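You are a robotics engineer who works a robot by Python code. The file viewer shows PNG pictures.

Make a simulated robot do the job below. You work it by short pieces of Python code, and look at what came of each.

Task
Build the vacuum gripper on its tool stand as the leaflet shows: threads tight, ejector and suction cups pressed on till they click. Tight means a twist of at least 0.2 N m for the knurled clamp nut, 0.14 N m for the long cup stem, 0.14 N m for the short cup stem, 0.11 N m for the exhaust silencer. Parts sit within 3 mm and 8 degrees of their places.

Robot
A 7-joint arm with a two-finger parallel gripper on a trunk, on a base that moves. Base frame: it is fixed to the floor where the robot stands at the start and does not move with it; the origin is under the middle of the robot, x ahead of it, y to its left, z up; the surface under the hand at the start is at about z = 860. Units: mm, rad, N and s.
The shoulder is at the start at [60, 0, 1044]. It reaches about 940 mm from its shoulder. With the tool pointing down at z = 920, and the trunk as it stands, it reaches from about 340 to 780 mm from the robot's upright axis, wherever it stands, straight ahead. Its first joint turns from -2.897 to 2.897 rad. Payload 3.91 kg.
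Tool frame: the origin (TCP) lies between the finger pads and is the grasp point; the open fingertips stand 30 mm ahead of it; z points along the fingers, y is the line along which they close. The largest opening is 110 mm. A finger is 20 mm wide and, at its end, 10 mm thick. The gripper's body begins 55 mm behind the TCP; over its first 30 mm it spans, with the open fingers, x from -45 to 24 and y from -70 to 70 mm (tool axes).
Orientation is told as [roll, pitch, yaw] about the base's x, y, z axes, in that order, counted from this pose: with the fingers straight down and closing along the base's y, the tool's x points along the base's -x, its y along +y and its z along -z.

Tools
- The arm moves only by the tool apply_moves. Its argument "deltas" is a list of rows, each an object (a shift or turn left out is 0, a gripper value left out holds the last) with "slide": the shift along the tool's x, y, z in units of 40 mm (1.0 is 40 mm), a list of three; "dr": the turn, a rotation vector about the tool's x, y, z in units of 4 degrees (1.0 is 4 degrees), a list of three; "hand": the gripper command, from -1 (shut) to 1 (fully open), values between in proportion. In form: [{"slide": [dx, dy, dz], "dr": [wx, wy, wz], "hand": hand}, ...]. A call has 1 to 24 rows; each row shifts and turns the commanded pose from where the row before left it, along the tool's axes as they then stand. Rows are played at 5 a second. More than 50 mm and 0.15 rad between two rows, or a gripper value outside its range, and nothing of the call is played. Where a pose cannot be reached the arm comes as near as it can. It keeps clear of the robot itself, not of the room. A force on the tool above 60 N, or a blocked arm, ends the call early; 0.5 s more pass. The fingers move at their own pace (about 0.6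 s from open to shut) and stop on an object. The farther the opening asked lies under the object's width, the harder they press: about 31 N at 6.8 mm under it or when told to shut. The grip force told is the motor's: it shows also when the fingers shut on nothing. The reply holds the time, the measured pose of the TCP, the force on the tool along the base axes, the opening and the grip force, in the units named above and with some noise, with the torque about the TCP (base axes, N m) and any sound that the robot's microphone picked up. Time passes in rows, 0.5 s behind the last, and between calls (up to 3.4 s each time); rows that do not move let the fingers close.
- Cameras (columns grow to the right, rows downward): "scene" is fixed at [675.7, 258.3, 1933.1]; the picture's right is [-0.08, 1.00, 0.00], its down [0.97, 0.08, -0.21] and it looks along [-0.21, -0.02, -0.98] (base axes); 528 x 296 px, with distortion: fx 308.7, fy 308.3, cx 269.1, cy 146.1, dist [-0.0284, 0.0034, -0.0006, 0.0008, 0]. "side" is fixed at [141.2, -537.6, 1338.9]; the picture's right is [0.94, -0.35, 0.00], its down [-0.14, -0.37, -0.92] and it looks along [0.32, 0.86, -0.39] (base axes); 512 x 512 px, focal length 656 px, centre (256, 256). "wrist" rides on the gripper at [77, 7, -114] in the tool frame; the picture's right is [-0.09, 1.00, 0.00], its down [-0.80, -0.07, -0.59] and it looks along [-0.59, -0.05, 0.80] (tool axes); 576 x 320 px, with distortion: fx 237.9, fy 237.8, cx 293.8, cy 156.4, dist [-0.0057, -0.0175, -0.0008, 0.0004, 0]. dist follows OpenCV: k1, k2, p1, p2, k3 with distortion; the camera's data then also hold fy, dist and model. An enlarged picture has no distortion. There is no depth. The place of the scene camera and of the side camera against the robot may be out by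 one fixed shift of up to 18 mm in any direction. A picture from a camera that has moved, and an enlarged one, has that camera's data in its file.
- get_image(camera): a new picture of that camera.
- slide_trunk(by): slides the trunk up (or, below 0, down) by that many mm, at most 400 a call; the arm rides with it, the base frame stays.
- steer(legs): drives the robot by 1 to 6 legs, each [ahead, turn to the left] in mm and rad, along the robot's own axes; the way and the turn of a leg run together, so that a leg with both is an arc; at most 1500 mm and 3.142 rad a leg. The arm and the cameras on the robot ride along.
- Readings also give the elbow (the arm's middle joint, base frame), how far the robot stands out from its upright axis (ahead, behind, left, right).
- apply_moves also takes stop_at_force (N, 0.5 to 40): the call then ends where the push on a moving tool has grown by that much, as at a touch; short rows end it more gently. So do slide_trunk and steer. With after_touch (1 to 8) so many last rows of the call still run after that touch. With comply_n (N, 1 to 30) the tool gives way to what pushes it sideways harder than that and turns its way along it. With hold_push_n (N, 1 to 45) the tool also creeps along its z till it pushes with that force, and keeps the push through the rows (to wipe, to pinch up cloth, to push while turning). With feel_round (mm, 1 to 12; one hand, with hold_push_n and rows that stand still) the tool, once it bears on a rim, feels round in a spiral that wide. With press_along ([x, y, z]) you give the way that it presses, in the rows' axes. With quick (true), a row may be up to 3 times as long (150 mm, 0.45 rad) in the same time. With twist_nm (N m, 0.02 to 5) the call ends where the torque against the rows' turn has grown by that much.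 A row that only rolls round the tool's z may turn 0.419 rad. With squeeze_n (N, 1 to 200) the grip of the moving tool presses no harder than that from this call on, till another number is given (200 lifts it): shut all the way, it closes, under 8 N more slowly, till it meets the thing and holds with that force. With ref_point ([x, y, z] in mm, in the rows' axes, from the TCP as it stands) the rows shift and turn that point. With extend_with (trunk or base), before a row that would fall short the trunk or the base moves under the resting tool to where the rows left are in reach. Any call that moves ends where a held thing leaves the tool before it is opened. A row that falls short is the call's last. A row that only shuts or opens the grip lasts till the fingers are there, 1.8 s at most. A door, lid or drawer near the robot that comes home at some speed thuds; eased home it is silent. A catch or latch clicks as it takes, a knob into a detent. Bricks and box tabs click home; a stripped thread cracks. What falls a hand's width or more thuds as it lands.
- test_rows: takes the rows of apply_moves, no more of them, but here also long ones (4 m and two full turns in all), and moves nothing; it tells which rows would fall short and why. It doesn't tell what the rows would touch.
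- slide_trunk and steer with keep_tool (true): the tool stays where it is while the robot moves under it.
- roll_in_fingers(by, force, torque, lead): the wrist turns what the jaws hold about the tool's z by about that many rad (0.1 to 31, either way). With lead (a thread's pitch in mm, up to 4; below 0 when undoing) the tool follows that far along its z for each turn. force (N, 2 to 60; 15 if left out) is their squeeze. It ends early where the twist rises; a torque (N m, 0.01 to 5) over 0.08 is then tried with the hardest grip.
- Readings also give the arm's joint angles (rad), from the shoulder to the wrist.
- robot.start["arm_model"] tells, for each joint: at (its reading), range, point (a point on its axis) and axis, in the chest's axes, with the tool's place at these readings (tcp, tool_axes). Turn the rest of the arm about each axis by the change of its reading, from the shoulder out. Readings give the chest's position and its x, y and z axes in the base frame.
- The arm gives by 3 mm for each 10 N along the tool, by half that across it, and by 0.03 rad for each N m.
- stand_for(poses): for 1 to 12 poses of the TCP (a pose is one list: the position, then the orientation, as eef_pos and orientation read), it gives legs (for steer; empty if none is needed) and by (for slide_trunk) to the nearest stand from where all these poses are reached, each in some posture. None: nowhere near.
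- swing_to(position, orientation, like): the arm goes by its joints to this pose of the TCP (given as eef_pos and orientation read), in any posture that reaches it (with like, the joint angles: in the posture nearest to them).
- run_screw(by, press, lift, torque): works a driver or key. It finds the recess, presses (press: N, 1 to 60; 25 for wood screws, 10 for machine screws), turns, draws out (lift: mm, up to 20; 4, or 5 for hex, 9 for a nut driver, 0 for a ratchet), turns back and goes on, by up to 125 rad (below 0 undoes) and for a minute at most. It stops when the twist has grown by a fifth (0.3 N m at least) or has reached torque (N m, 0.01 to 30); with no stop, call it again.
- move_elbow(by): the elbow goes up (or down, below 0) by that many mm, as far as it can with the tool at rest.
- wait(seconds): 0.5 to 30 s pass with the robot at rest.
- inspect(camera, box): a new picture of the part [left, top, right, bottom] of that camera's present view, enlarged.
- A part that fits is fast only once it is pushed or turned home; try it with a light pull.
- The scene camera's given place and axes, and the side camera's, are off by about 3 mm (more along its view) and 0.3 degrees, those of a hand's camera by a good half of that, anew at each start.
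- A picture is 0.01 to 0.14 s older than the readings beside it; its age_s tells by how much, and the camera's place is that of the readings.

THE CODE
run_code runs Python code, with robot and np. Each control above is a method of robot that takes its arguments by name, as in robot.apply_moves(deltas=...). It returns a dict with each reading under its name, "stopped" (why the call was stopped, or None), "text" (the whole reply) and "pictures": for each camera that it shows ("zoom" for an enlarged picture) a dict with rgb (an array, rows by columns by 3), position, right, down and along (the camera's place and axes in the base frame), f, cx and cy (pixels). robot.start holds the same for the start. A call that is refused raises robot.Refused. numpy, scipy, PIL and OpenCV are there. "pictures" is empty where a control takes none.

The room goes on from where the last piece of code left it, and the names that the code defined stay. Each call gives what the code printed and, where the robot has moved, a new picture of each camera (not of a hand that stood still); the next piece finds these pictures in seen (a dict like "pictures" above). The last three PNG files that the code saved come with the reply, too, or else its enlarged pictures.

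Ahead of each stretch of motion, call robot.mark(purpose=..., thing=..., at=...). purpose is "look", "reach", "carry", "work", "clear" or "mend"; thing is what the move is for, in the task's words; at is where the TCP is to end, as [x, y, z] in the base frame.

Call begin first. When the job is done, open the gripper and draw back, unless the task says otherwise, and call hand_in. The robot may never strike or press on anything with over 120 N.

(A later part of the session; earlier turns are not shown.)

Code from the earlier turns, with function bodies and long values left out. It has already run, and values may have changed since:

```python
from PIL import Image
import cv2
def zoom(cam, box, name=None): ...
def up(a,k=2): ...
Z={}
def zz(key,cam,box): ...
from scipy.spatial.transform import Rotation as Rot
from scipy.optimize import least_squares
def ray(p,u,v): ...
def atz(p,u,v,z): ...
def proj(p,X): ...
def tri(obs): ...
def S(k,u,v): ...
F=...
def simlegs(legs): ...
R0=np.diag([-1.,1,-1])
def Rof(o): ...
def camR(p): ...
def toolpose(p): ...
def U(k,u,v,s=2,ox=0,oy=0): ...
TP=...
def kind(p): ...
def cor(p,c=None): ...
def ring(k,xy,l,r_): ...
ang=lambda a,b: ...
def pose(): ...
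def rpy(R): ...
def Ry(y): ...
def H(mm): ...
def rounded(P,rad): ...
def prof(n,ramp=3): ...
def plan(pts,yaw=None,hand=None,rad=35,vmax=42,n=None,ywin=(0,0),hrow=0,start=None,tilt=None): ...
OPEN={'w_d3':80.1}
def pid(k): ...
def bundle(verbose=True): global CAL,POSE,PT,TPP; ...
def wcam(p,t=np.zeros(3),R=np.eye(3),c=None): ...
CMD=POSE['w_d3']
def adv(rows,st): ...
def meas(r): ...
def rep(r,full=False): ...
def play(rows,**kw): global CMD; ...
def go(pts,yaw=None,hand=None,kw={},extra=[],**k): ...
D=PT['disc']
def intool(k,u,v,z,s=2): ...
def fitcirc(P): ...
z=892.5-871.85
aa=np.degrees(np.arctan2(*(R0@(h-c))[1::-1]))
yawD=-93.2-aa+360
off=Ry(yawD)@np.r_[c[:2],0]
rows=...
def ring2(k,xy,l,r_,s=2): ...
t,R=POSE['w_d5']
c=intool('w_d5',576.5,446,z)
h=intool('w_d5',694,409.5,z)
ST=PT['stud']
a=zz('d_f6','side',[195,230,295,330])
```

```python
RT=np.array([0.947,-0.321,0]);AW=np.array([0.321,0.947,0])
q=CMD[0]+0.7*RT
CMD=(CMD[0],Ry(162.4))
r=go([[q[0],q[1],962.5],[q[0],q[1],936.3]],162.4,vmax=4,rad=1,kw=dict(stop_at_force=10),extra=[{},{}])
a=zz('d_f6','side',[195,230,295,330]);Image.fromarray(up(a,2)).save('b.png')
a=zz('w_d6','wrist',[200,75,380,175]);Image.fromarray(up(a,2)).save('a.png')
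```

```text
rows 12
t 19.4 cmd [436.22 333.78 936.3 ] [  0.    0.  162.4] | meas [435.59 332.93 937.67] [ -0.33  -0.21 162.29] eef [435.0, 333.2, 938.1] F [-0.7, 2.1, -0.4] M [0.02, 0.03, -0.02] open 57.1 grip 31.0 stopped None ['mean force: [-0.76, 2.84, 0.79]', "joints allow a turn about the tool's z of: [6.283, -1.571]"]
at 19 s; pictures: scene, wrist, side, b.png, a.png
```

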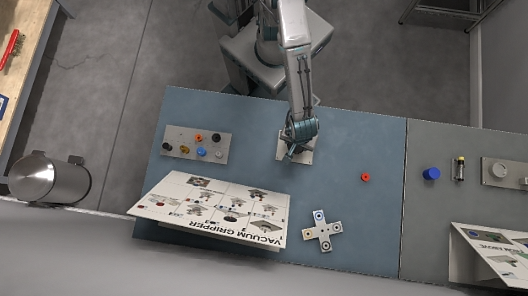

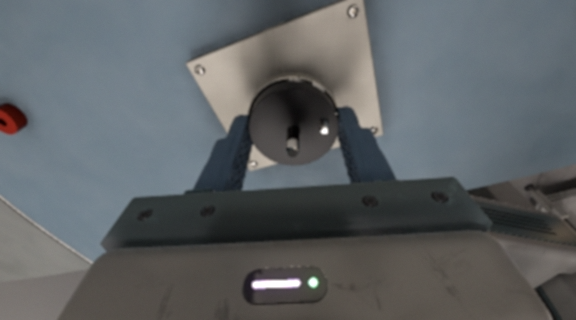

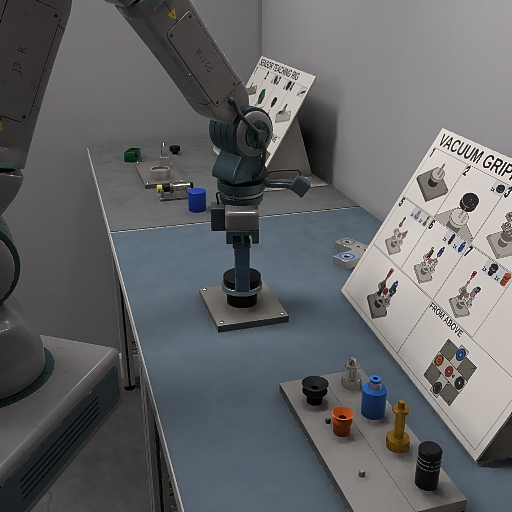

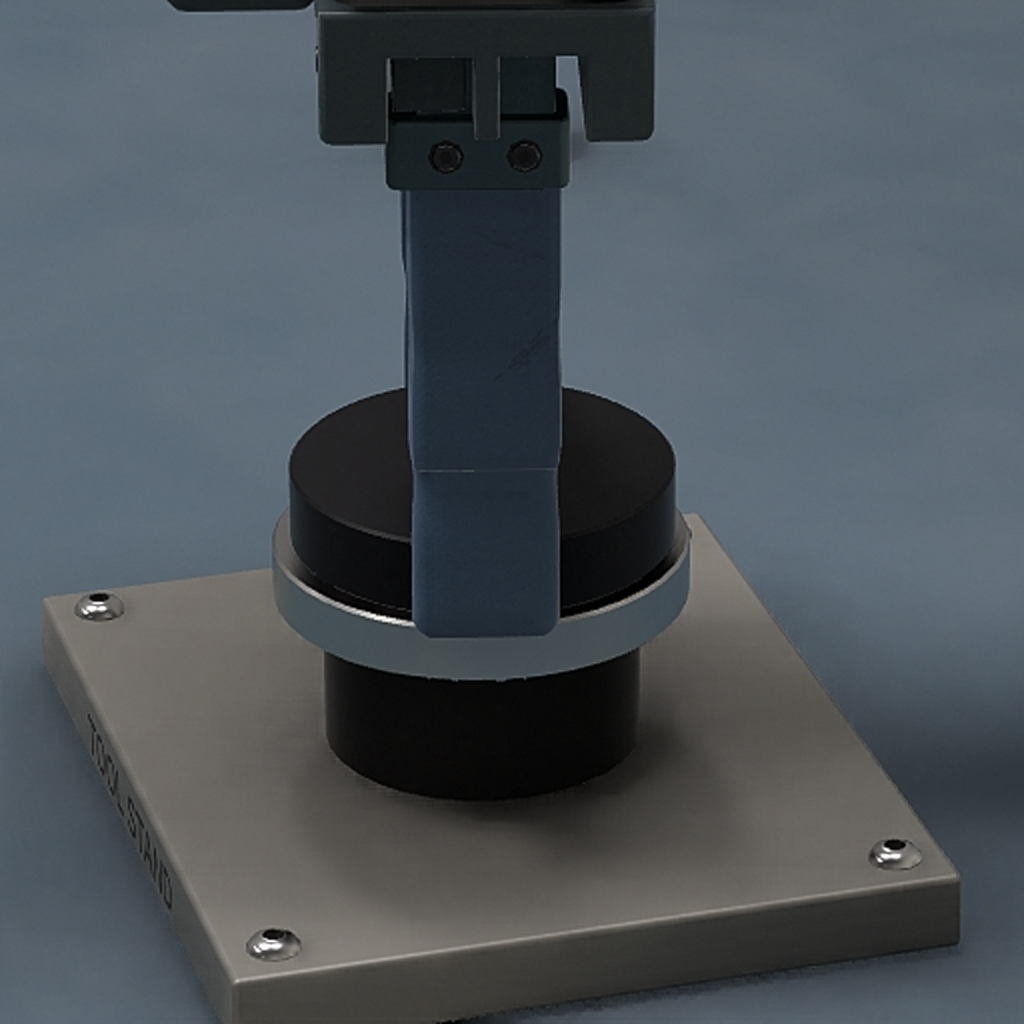

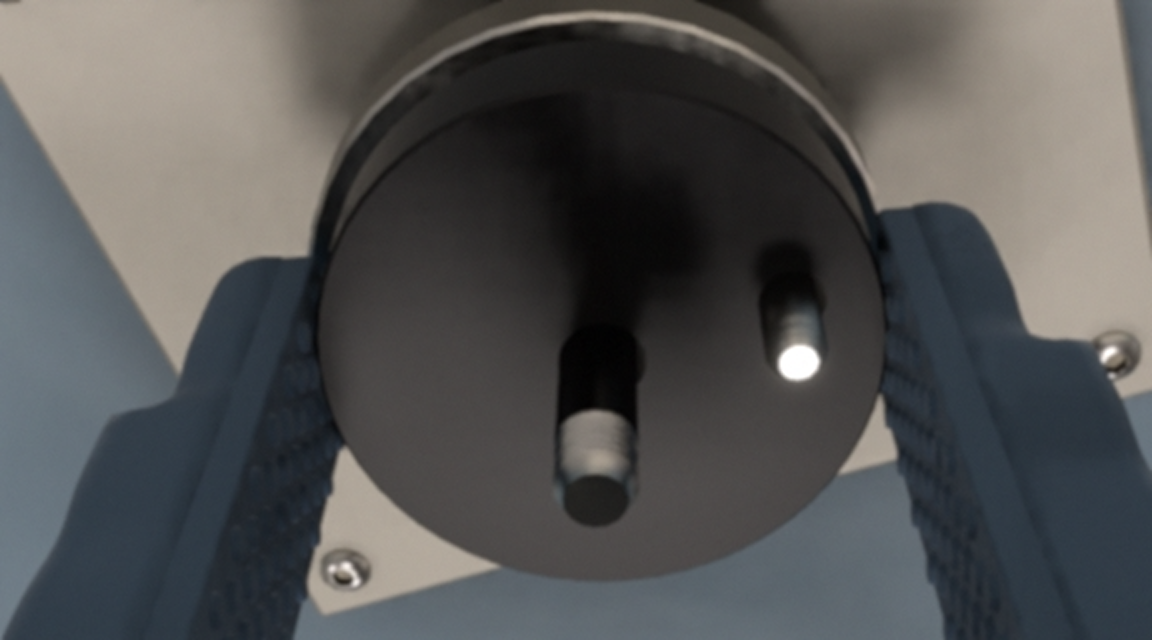

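```python
for n,u,v in [('stud',596,500),('pin',798,362),('scr_nl',345,574),('scr_nr',1117,358),('pl_nl',324,615)]: F[n].append(U('w_d6',u,v))
TP['C'].append((U('d_f6',524,156),'w_d6'));TP['D'].append((U('d_f6',446,157),'w_d6'));OPEN['w_d6']=57.1
F['pin'][1]=U('d_f5',517,757);F['stud'].append(U('d_f4',479,674))
for n,u,v in [('scr_nl',99,597),('scr_nr',274,934),('scr_fr',895,844)]: F[n].append(U('d_f6',u,v))
bundle(False);print(PT['stud'],PT['pin'],POSE['w_d6'][0],rpy(POSE['w_d6'][1]))
sd=cor(seen['side']);scn=cor(seen['scene'])
print('leaflet',tri([(sd,342,291),(scn,291,196)]),tri([(sd,444,128),(scn,286,249)]),'back edge',atz(sd,385,223,860),atz(sd,360,207,860))
CM=np.mean([PT[k] for k in('c_yel','c_grey','c_blue','c_blk','c_mid')],0);print(CM,ang('c_yel','c_grey'),ang('c_blue','c_blk'))
CMD=(POSE['w_d6'][0]+[0.1,-0.4,-0.2],CMD[1])
robot.mark(purpose='clear',thing='spacer disc',at=[ST[0],ST[1],1000])
play([{'hand':H(84)}])
robot.mark(purpose='reach',thing='cross body',at=[CM[0],CM[1],892.5])
rows=plan([[ST[0],ST[1],1010],[CM[0],CM[1],1010],[CM[0],CM[1],930]],151.5,84,start=CMD,rad=[40,60],ywin=(2,2))
tr=robot.test_rows(deltas=rows)['text'];print(tr)
if 'every row' in tr:
    r=play(rows)
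    a=zz('w_c7','wrist',[170,30,422,170]);Image.fromarray(up(a,2)).save('a.png')
    a=zz('d_f7','side',[300,160,400,260]);Image.fromarray(up(a,2)).save('b.png')
```

```text
cost 58.18315557227584 210 tool [  9.65  30.01   5.52  15.54 -48.68   0.84]
[-2.5   4.03  4.08] [-0.   -0.13 -0.05]
[-0.59  6.05  4.07] [-0.18  0.02  0.  ]
[ 2.5   0.25 -0.35] [-0.15 -0.09 -0.02]
 pose [ 356.3   32.8 1276.7] [ 0.66 -0.04 -0.15] [-0.01 -0.02  0.  ]
 pose [  60.8  317.1 1276.9] [-0.61 -0.58 -0.49] [-0.   -0.06 -0.  ]
 pose [ 219.5  489.8 1277. ] [ 0.49  0.4  -0.18] [-0.01  0.08  0.1 ]
 pose [ 507.2  302.  1050.6] [-0.22  0.56 -0.22] [ 0.03  0.07 -0.  ]
 pose [ 507.6  303.1 1094.1] [-0.75 -0.01  0.42] [ 0.01  0.01 -0.23]
 pose [ 411.9  486.4 1047.1] [ 0.33 -0.33  1.25] [-0.05 -0.01 -0.02]
  big scr_nr d_f6 [0.03 0.44]
  big scr_nl w_stand [ 0.89 -0.01]
  big long w_tray [0.02 0.92]
  big sil w_tray [-0.24  1.23]
  big scr_fl s_stand [0.25 0.65]
[436.09 333.67 940.86] [435.02 313.8  927.81] [435.96 333.22 937.03] [ -0.44  -0.22 162.26]
leaflet (array([608.32, 330.01, 862.  ]), array([0.65, 0.65])) (array([ 756.79,  309.52, 1124.74]), array([0.9, 0.9])) back edge [843.19 590.36 860.  ] [843.41 699.88 860.  ]
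[714.54 440.9  875.93] 106.4719453491818 16.637633676799766
t 20.0 cmd [436.06 332.82 936.83] [  0.    0.  162.4] | meas [435.71 332.57 937.57] [ -0.34  -0.21 162.27] eef [435.1, 332.8, 938.0] F [-0.3, -0.2, 0.8] M [0.02, 0.02, 0.01] open 83.9 grip 0.1 stopped None ['mean force: [-0.02, 1.08, 0.33]', "joints allow a turn about the tool's z of: [6.283, -1.571]"]
every row is in reach
t 23.0 cmd [714.54 440.9  930.  ] [  0.    0.  151.5] | meas [716.04 440.33 926.31] [ -0.14   0.09 151.39] eef [715.8, 440.5, 926.3] F [1.0, -0.7, -0.5] M [0.01, 0.01, 0.01] open 83.9 grip 0.1 stopped None ["joints allow a turn about the tool's z of: [5.76, -0.873]"]
at 23 s; pictures: scene, wrist, side, a.png, b.png
```

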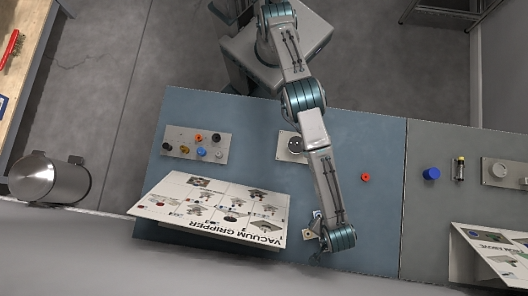

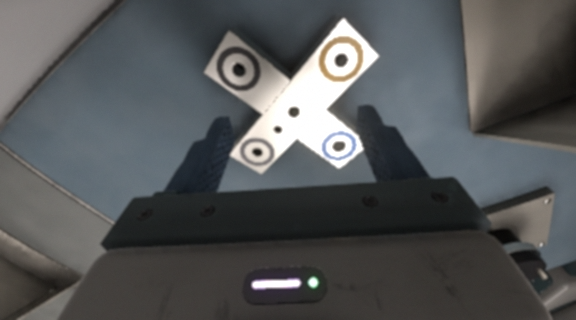

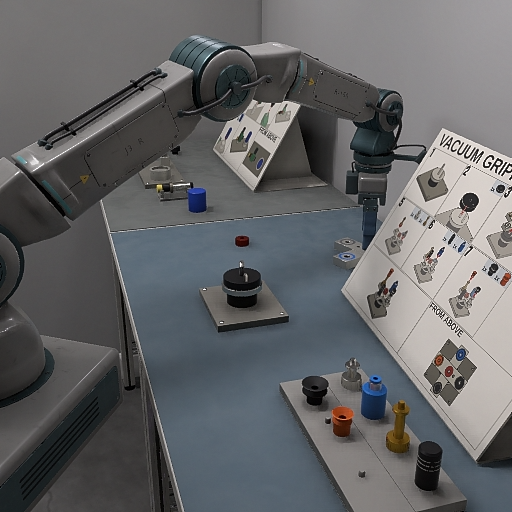

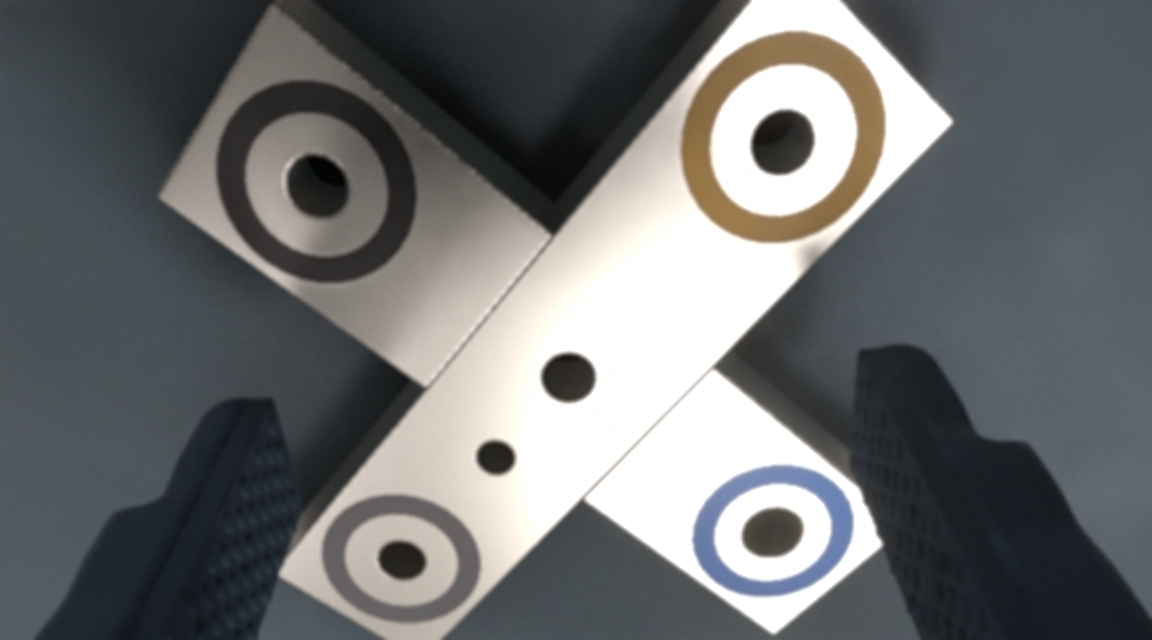

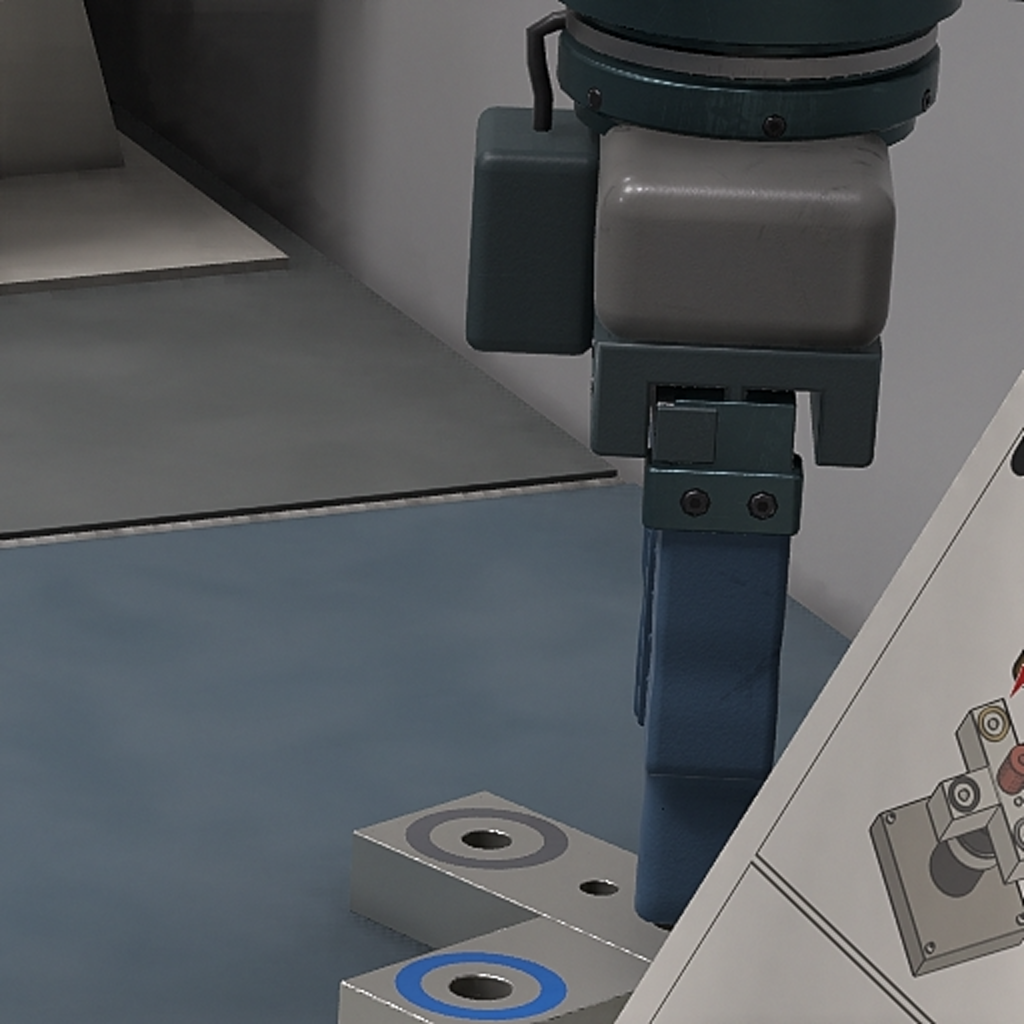

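```python
for n,u,v in [('c_blk',317,186),('c_yel',782.5,142),('c_mid',568.5,377),('c_pin',496,457),('c_grey',402,560),('c_blue',773,532)]: F[n].append(U('w_c7',u,v))
TP['C'].append((U('d_f7',762,505),'w_c7'));TP['D'].append((U('d_f7',695,503),'w_c7'));OPEN['w_c7']=83.9
bundle(False);t,R=POSE['w_c7'];print(t,rpy(R))
CM=np.mean([PT[k] for k in('c_yel','c_grey','c_blue','c_blk','c_mid')],0);print(CM,ang('c_yel','c_grey'),ang('c_blue','c_blk'),PT['stud'],PT['pin'])
for n,a,b in [('blk',(286,186),(349,186)),('yel',(751,142),(814,142)),('mid',(541,377),(596,377)),('pin',(476,457),(516,457)),('blue',(742,532),(804,532))]:
    zc=t[2]-CM[2];print(n,np.linalg.norm(intool('w_c7',*a,zc)-intool('w_c7',*b,zc)))
if np.linalg.norm((t-CM)[:2])<4 and abs(t[2]-927)<3:
    CMD=(t,R)
    r=go([[CM[0],CM[1],915],[CM[0],CM[1],CM[2]-15+32.5]],151.5,84,vmax=16,rad=8,extra=[{'hand':-1},{},{}])
    a=zz('w_c8','wrist',[160,40,430,190]);Image.fromarray(up(a,2)).save('a.png')
```

```text
cost 59.54555796310923 226 tool [  9.65  30.01   5.51  15.55 -48.73   0.85]
[-2.27  3.78  4.57] [-0.   -0.12 -0.03]
[-0.84  5.63  4.42] [-0.19  0.03  0.01]
[ 2.51  0.27 -0.4 ] [-0.15 -0.1  -0.01]
 pose [ 356.3   32.8 1276.7] [ 0.73 -0.2  -0.13] [-0.02 -0.01  0.  ]
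 pose [  60.8  317.1 1276.9] [-0.67 -0.55 -0.5 ] [ 0.   -0.06 -0.  ]
 pose [ 219.5  489.8 1277. ] [ 0.56  0.5  -0.26] [-0.01  0.08  0.1 ]
 pose [ 507.2  302.  1050.6] [-0.1   0.53 -0.41] [ 0.03  0.06 -0.  ]
 pose [ 507.6  303.1 1094.1] [-0.63 -0.04  0.26] [ 0.    0.01 -0.24]
 pose [ 411.9  486.4 1047.1] [ 0.51 -0.29  1.  ] [-0.06 -0.01 -0.02]
 pose [ 780.1  397.3 1040. ] [-0.3   0.11  0.37] [ 0.01  0.03 -0.01]
  big scr_nr d_f6 [0.03 0.44]
  big scr_nl w_stand [ 0.89 -0.02]
  big long w_tray [0.01 0.94]
  big sil w_tray [-0.25  1.25]
  big scr_fl s_stand [0.25 0.63]
[715.98 440.28 926.69] [ -0.15   0.05 151.34]
[714.94 440.88 875.57] 106.56719428613874 16.664272089187104 [436.2  333.64 940.67] [435.14 313.76 927.61]
blk 9.462891844534932
yel 9.239111396865848
mid 9.214766496584787
pin 7.043161859031111
blue 11.461048898496987
rows 7
t 25.1 cmd [714.94 440.88 893.07] [  0.    0.  151.5] | meas [713.27 440.6  894.55] [ -0.15   0.01 151.37] eef [713.3, 440.0, 894.2] F [0.6, 1.3, 0.2] M [-0.02, -0.01, -0.02] open 67.6 grip 30.8 stopped None ['mean force: [-0.38, -0.48, 0.48]', "joints allow a turn about the tool's z of: [5.76, -0.873]"]
at 25 s; pictures: scene, wrist, side, a.png
```

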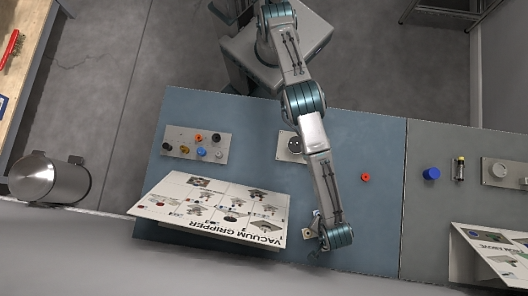

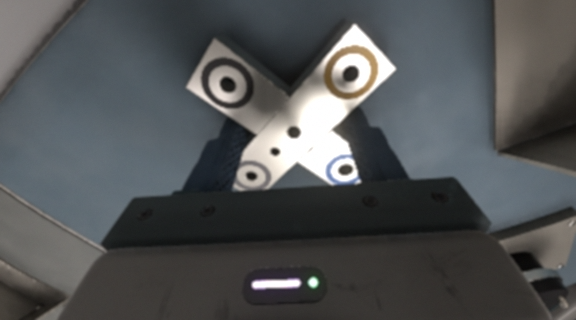

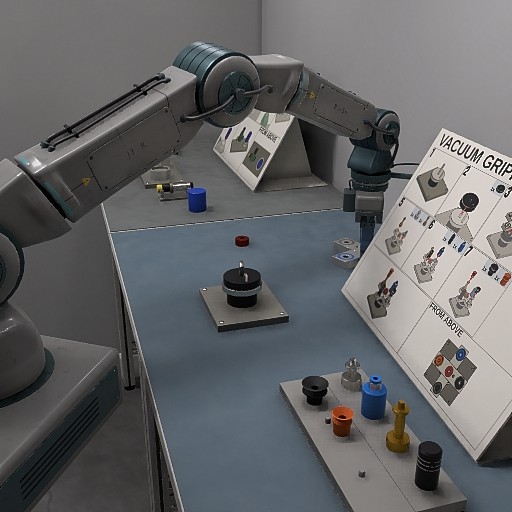

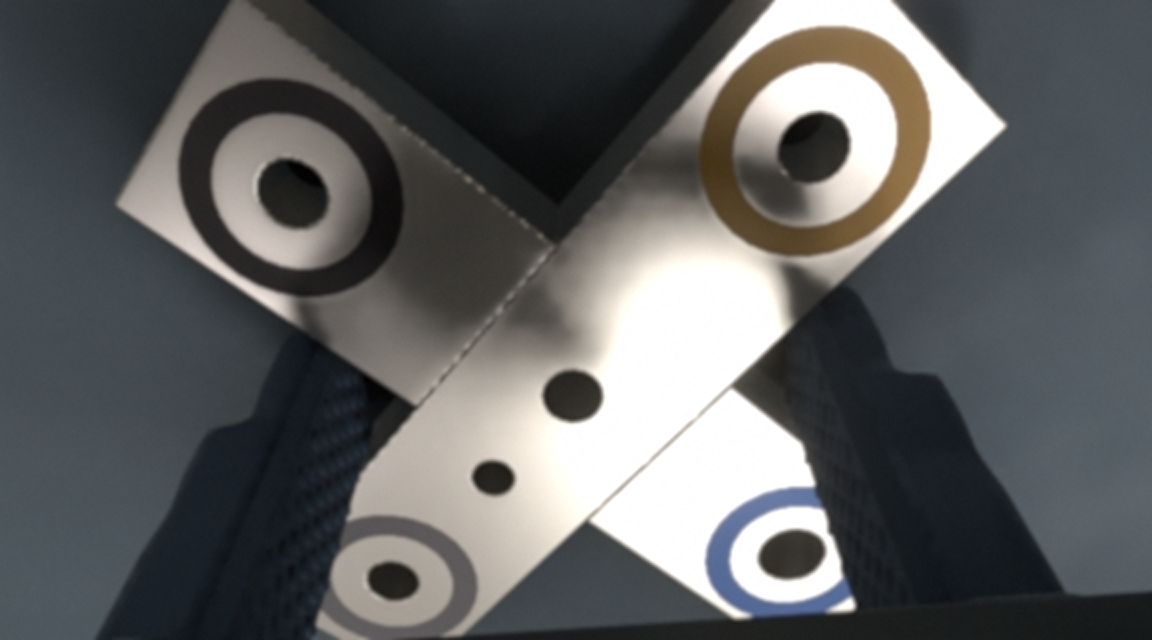

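```python
CR={'c_mid':[0,0,0],'c_pin':[20,0,0],'c_grey':[49,0,0],'c_yel':[-49,0,0],'c_blue':[0,49,0],'c_blk':[0,-49,0]}
def crossfit(k,obs,z0,yaw0,flat=False):
    p=wcam(k)
    def Rc(x): return Rot.from_rotvec([x[4],x[5],0]).as_matrix()@R0.T@Rot.from_euler('z',x[3]).as_matrix()
    def res(x): return np.r_[np.concatenate([proj(p,x[:3]+Rc(x)@np.array(CR[n],float))-U(k,u,v)[1:] for n,u,v in obs]),x[4:6]*(1000 if flat else 1)]
    s=least_squares(res,[0,0,z0,np.radians(yaw0),0,0]);print('cross in tool',s.x[:3],np.degrees(s.x[3:]),'rms',s.fun.std());return s.x
x=crossfit('w_c8',[('c_blk',293,193),('c_yel',814,147),('c_mid',573,395.5),('c_pin',493,477.5),('c_grey',393,580.5),('c_blue',792,554)],19,-45)
yawC=-93.4-np.degrees(x[3]);print(yawC)
ST=PT['stud'];CMD=(np.array([713.5,440.8,895.]),CMD[1])
robot.mark(purpose='carry',thing='cross body',at=[ST[0],ST[1],950])
rows=plan([[713.5,441,1005],[560,441,1005],[ST[0],ST[1],1005],[ST[0],ST[1],982]],yawC,start=CMD,rad=[80,70,20],ywin=(4,0))
tr=robot.test_rows(deltas=rows[:24])['text'];print(len(rows),tr)
if 'every row' in tr and abs(yawC+48.4)<3:
    play(rows[:len(rows)-24]); r=play(rows[len(rows)-24:])
    a=zz('w_c9','wrist',[130,10,454,190]);Image.fromarray(up(a,2)).save('a.png')
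    a=zz('d_f9','side',[190,200,295,305]);Image.fromarray(up(a,2)).save('b.png')
```

```text
cross in tool [ 0.2   0.1  18.64] [-44.99  -0.03  -0.06] rms 0.07781974075039419
-48.41021833459184
29 every row is in reach
t 26.6 cmd [710.72 440.9  952.27] [  0.     0.   147.58] | meas [710.91 442.48 952.03] [ -0.06  -0.01 147.76] eef [710.9, 441.9, 951.9] F [-0.8, -0.4, -3.5] M [0.03, -0.02, -0.02] open 67.6 grip 31.1 stopped None ["joints allow a turn about the tool's z of: [5.585, -0.873]"]
t 31.8 cmd [436.2  333.64 982.  ] [  0.     0.   -48.41] | meas [437.64 333.69 985.01] [ -0.16   0.16 -48.15] eef [437.7, 333.4, 984.5] F [0.0, -0.4, -3.3] M [0.02, 0.05, -0.02] open 67.6 grip 30.5 stopped None ["joints allow a turn about the tool's z of: [2.967, -4.189]"]
at 32 s; pictures: scene, wrist, side, a.png, b.png
```

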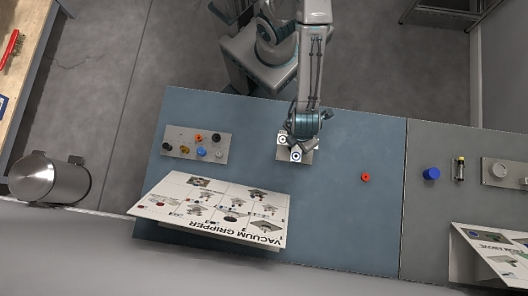

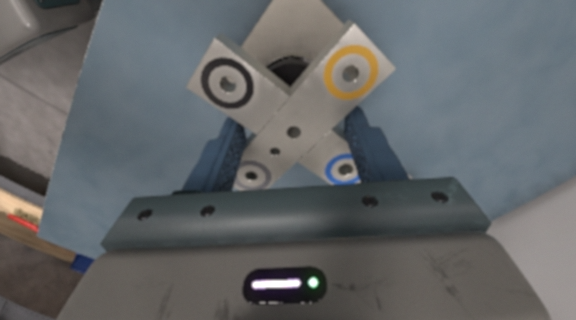

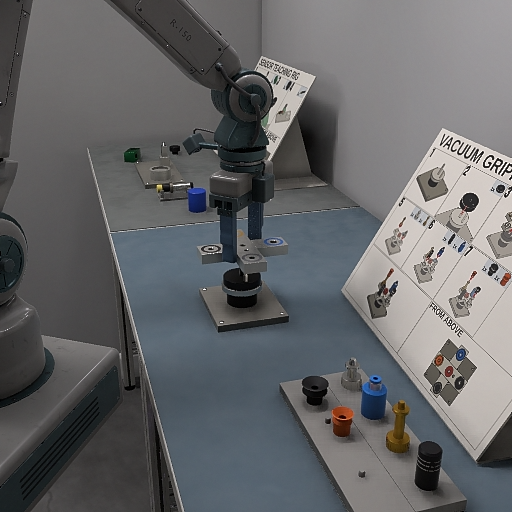

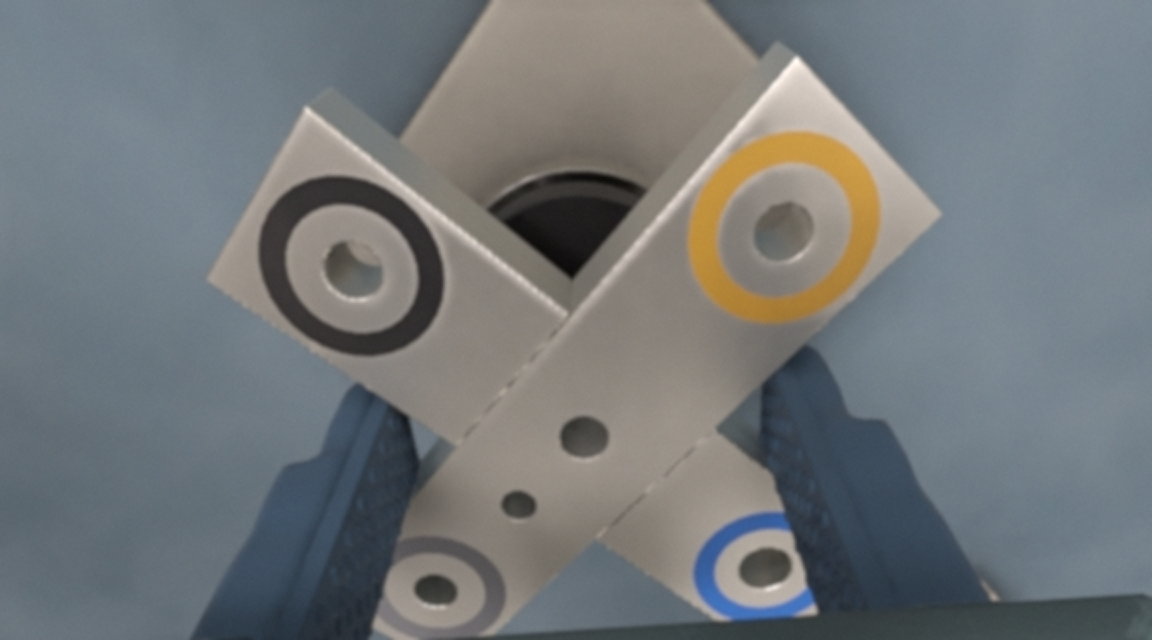

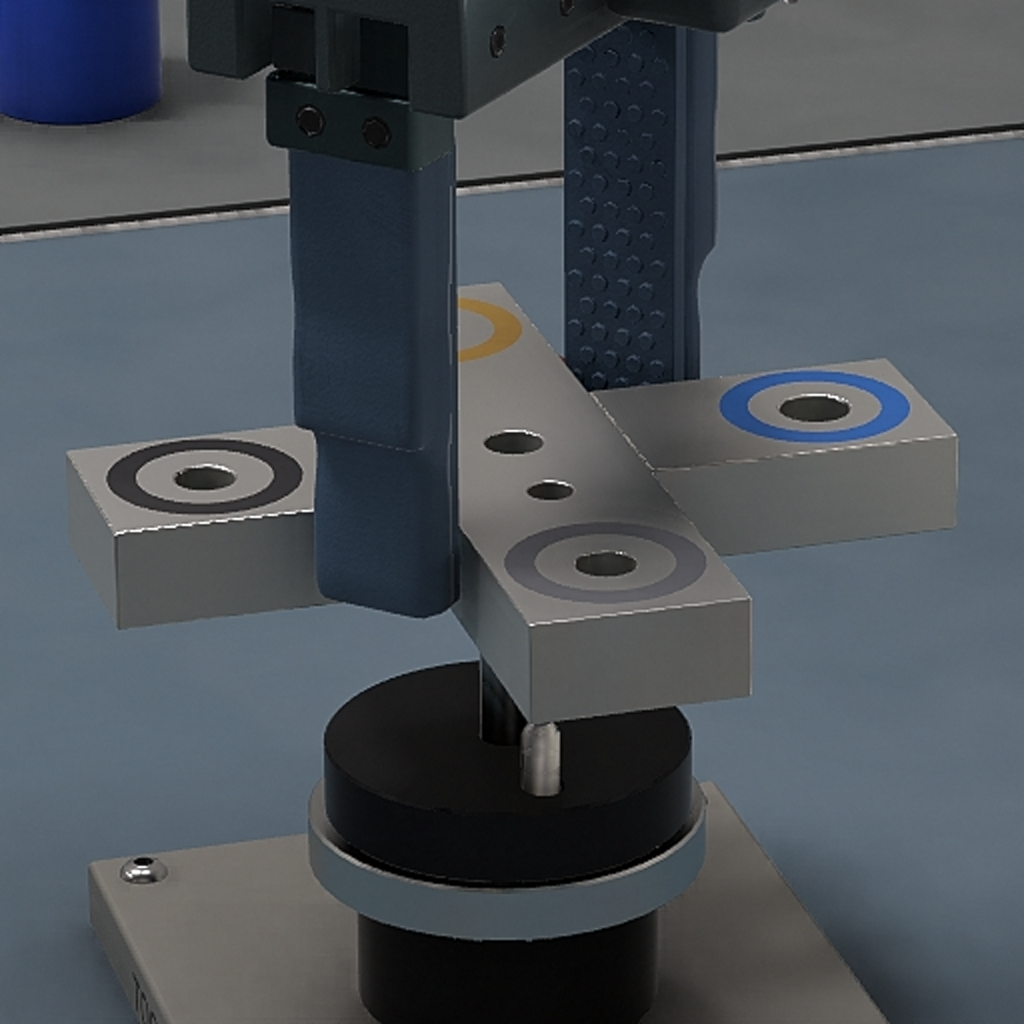

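```python
a=zz('s_c9','scene',[262,126,334,166]);Image.fromarray(up(a,2)).save('a.png')
x=crossfit('w_c9',[('c_blk',353,270),('c_yel',784,232),('c_mid',585,437),('c_pin',519,505),('c_grey',436,591),('c_blue',765,569)],19,-45)
print('disc',ring2('d_f9',ST,(324,738),(692,733)))
```

```text
cross in tool [ 0.26  0.13 18.51] [-45.03   0.07  -0.19] rms 0.14304481766846036
disc dia 58.0 z 916.3 off -0.4
at 32 s; pictures: a.png
```

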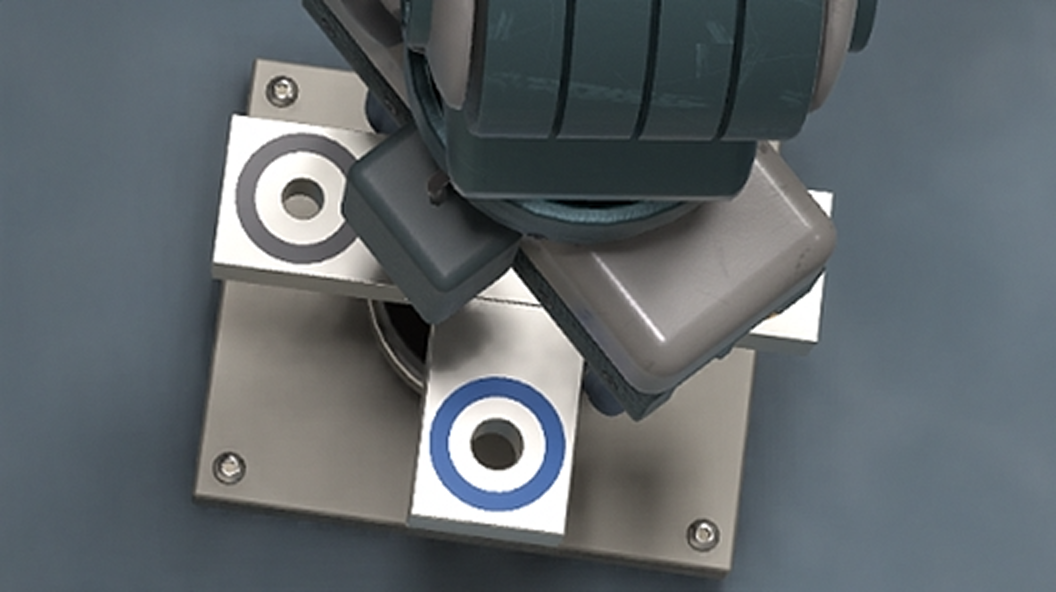

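```python
def crossworld(obs,z0):
    def Rc(x): return Rot.from_rotvec([x[4],x[5],0]).as_matrix()@Rot.from_euler('z',x[3]).as_matrix()
    def res(x): return np.r_[np.concatenate([proj(cor(k),x[:3]+Rc(x)@np.array(CR[n],float))-U(k,u,v)[1:] for n,k,u,v in obs]),x[4:6]*50]
    s=least_squares(res,[436,333,z0,np.radians(-93.4),0,0]);print('cross in world',s.x[:3],np.degrees(s.x[3:]),'rms',s.fun.std());return s.x
xw=crossworld([('c_grey','s_c9',302.5,198.5),('c_blue','s_c9',497,443.5),('c_blk','d_f9',205,477),('c_mid','d_f9',514,442),('c_pin','d_f9',550.5,490),('c_grey','d_f9',606,563),('c_blue','d_f9',815,407)],966)
print(ST,PT['pin'])
d=ST-xw[:3];dyaw=-93.4-np.degrees(xw[3]);print(d,dyaw)
if np.linalg.norm(d[:2])<3.5:
    zt=xw[2]+18.6
    CMD=(np.r_[xw[:2],zt],CMD[1])
    r=go([[ST[0],ST[1],zt-6],[ST[0],ST[1],916.2+15+18.6-1.2]],yawC+dyaw,vmax=4.5,rad=2,kw=dict(stop_at_force=10),extra=[{},{}])
    a=zz('d_f10','side',[190,225,295,330]);Image.fromarray(up(a,2)).save('b.png')
    a=zz('w_c10','wrist',[200,75,380,175]);Image.fromarray(up(a,2)).save('a.png')
```

```text
cross in world [437.99 333.44 966.17] [-93.06   0.14   0.12] rms 0.1642536886840217
[436.2  333.64 940.67] [435.14 313.76 927.61]
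[ -1.79   0.2  -25.51] -0.33654909072934913
rows 13
t 33.7 cmd [435.18 335.6  967.39] [  0.27  -0.07 -48.63] | meas [435.18 335.6  967.39] [  0.27  -0.07 -48.63] eef [434.7, 335.5, 966.9] F [2.3, -0.2, -2.2] M [-0.03, -0.04, -0.01] open 67.6 grip 30.7 stopped stopped in row 7: the force on the tool changed by as much as was asked; the commanded pose now lies on the row's line, as far along as the tool got ["joints allow a turn about the tool's z of: [2.967, -4.189]", "stopped in row 7: the force on the tool changed by as much as was asked; the commanded pose now lies on the row's line, as far along as the tool got"]
at 34 s; pictures: scene, wrist, side, b.png, a.png
```

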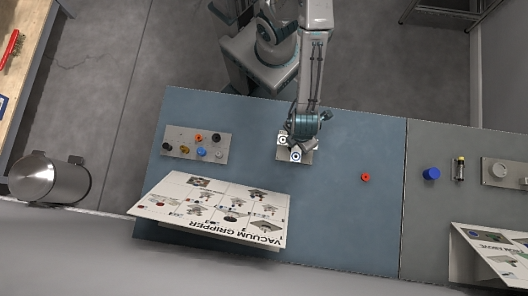

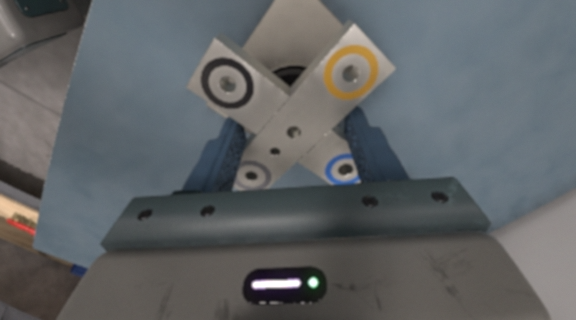

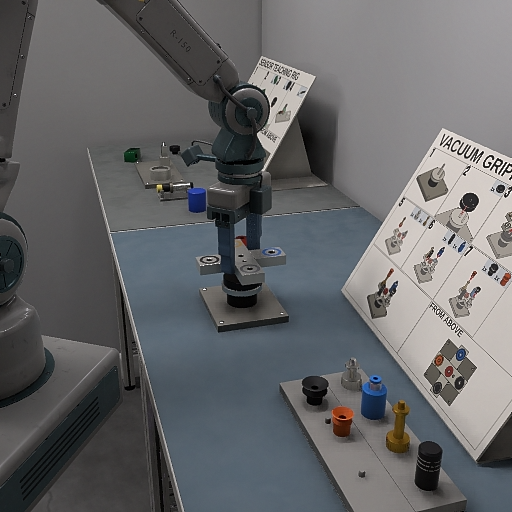

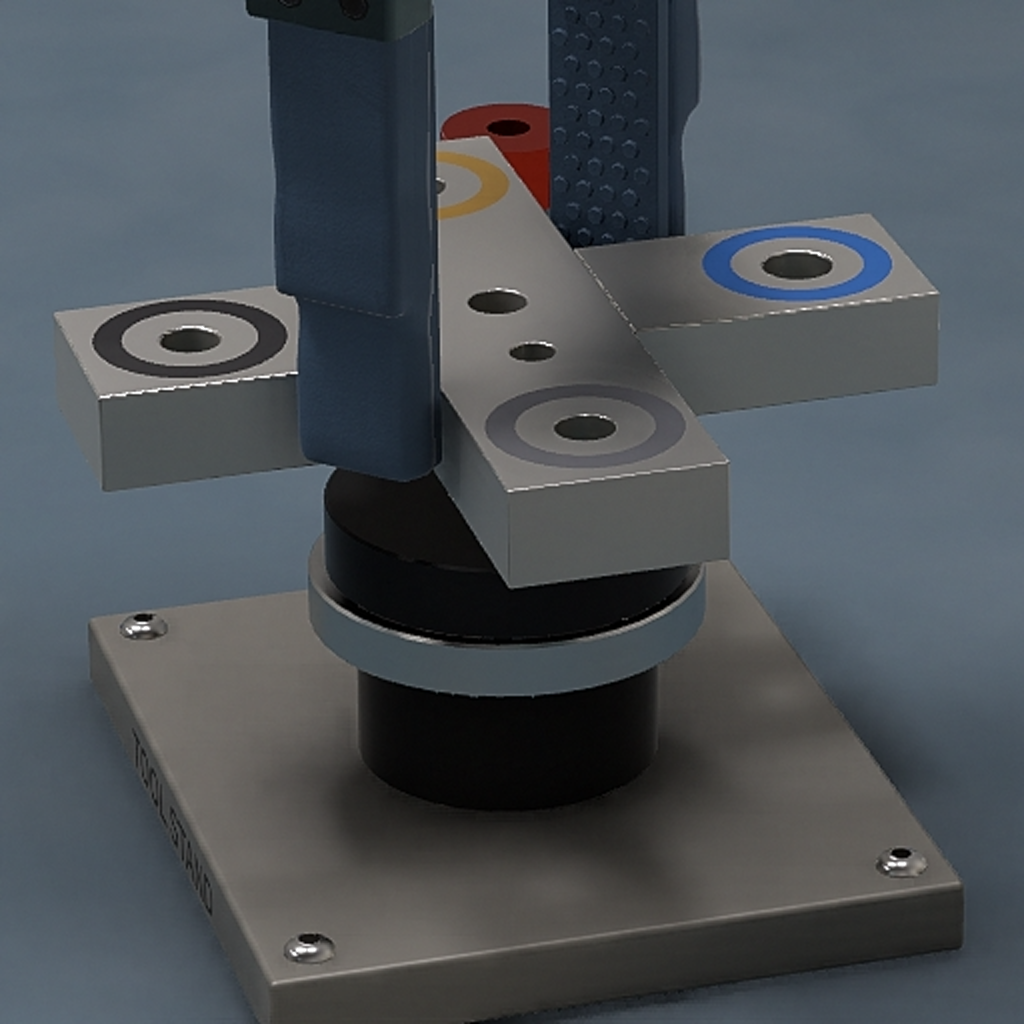

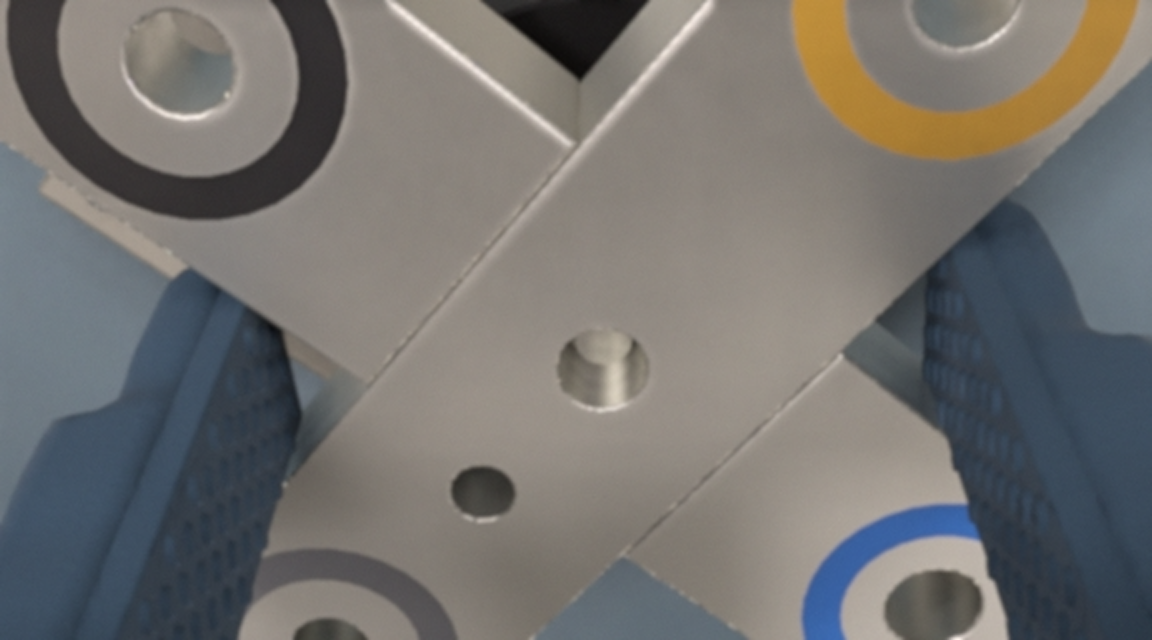

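```python
a=zz('s_c10','scene',[262,126,334,166]);Image.fromarray(up(a,2)).save('a.png')
def bluecen(k):
    im=Z[k]['rgb'].astype(int);m=((im[...,2]-im[...,0])>60).astype(np.uint8)
    cs,_=cv2.findContours(m,cv2.RETR_EXTERNAL,cv2.CHAIN_APPROX_NONE);c=max(cs,key=cv2.contourArea);(u,v),_,_=cv2.fitEllipse(c);return u*2+.5,v*2+.5
print(bluecen('s_c9'),bluecen('s_c10'))
xw=crossworld([('c_blue','s_c10',*bluecen('s_c10')),('c_blk','d_f10',190,338.5),('c_mid','d_f10',497.5,300.5),('c_pin','d_f10',532.5,351),('c_grey','d_f10',585.5,426),('c_blue','d_f10',797,263)],948)
print(ST-xw[:3])
```

```text
(496.70263671875, 444.3940124511719) (493.944091796875, 447.84814453125)
cross in world [435.54 334.59 948.79] [-93.62   0.13  -0.39] rms 0.27892417172359385
[ 0.66 -0.95 -8.12]
at 34 s; pictures: a.png
```

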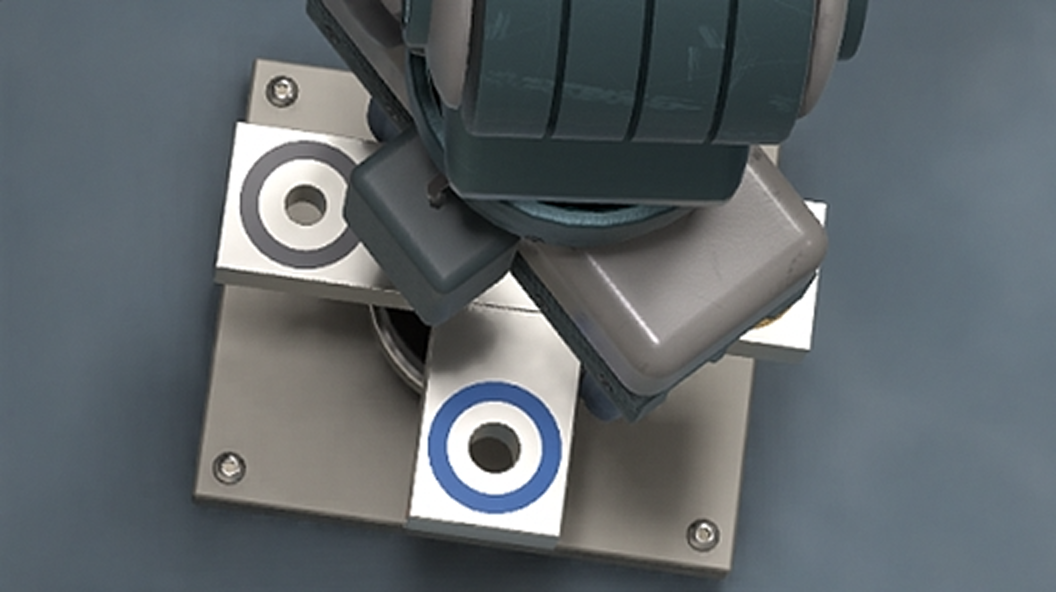

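```python
zt=xw[2]+18.6
CMD=(np.r_[xw[0]-.35,xw[1],zt],Ry(-48.6))
q=np.r_[ST[:2],zt]
rows=plan([q],-48.5,start=CMD,n=2);rows+=plan([[ST[0],ST[1],916.2+15+18.6-1.5]],-48.5,start=adv(rows,CMD),vmax=3.5)+[{},{}]
r=play(rows,stop_at_force=12)
a=zz('d_f10','side',[190,225,295,330]);Image.fromarray(up(a,2)).save('b.png')
a=zz('w_c10','wrist',[200,75,380,175]);Image.fromarray(up(a,2)).save('a.png')
```

```text
t 36.5 cmd [436.2  333.64 948.3 ] [  0.    0.  -48.5] | meas [436.32 334.46 951.86] [ -0.03  -0.   -48.71] eef [436.7, 334.7, 951.3] F [1.4, 0.2, 4.7] M [-0.04, 0.15, -0.02] open 67.6 grip 30.8 stopped None ['mean force: [1.3, 0.28, 5.2]', "joints allow a turn about the tool's z of: [2.967, -5.236]"]
at 37 s; pictures: scene, wrist, side, b.png, a.png
```

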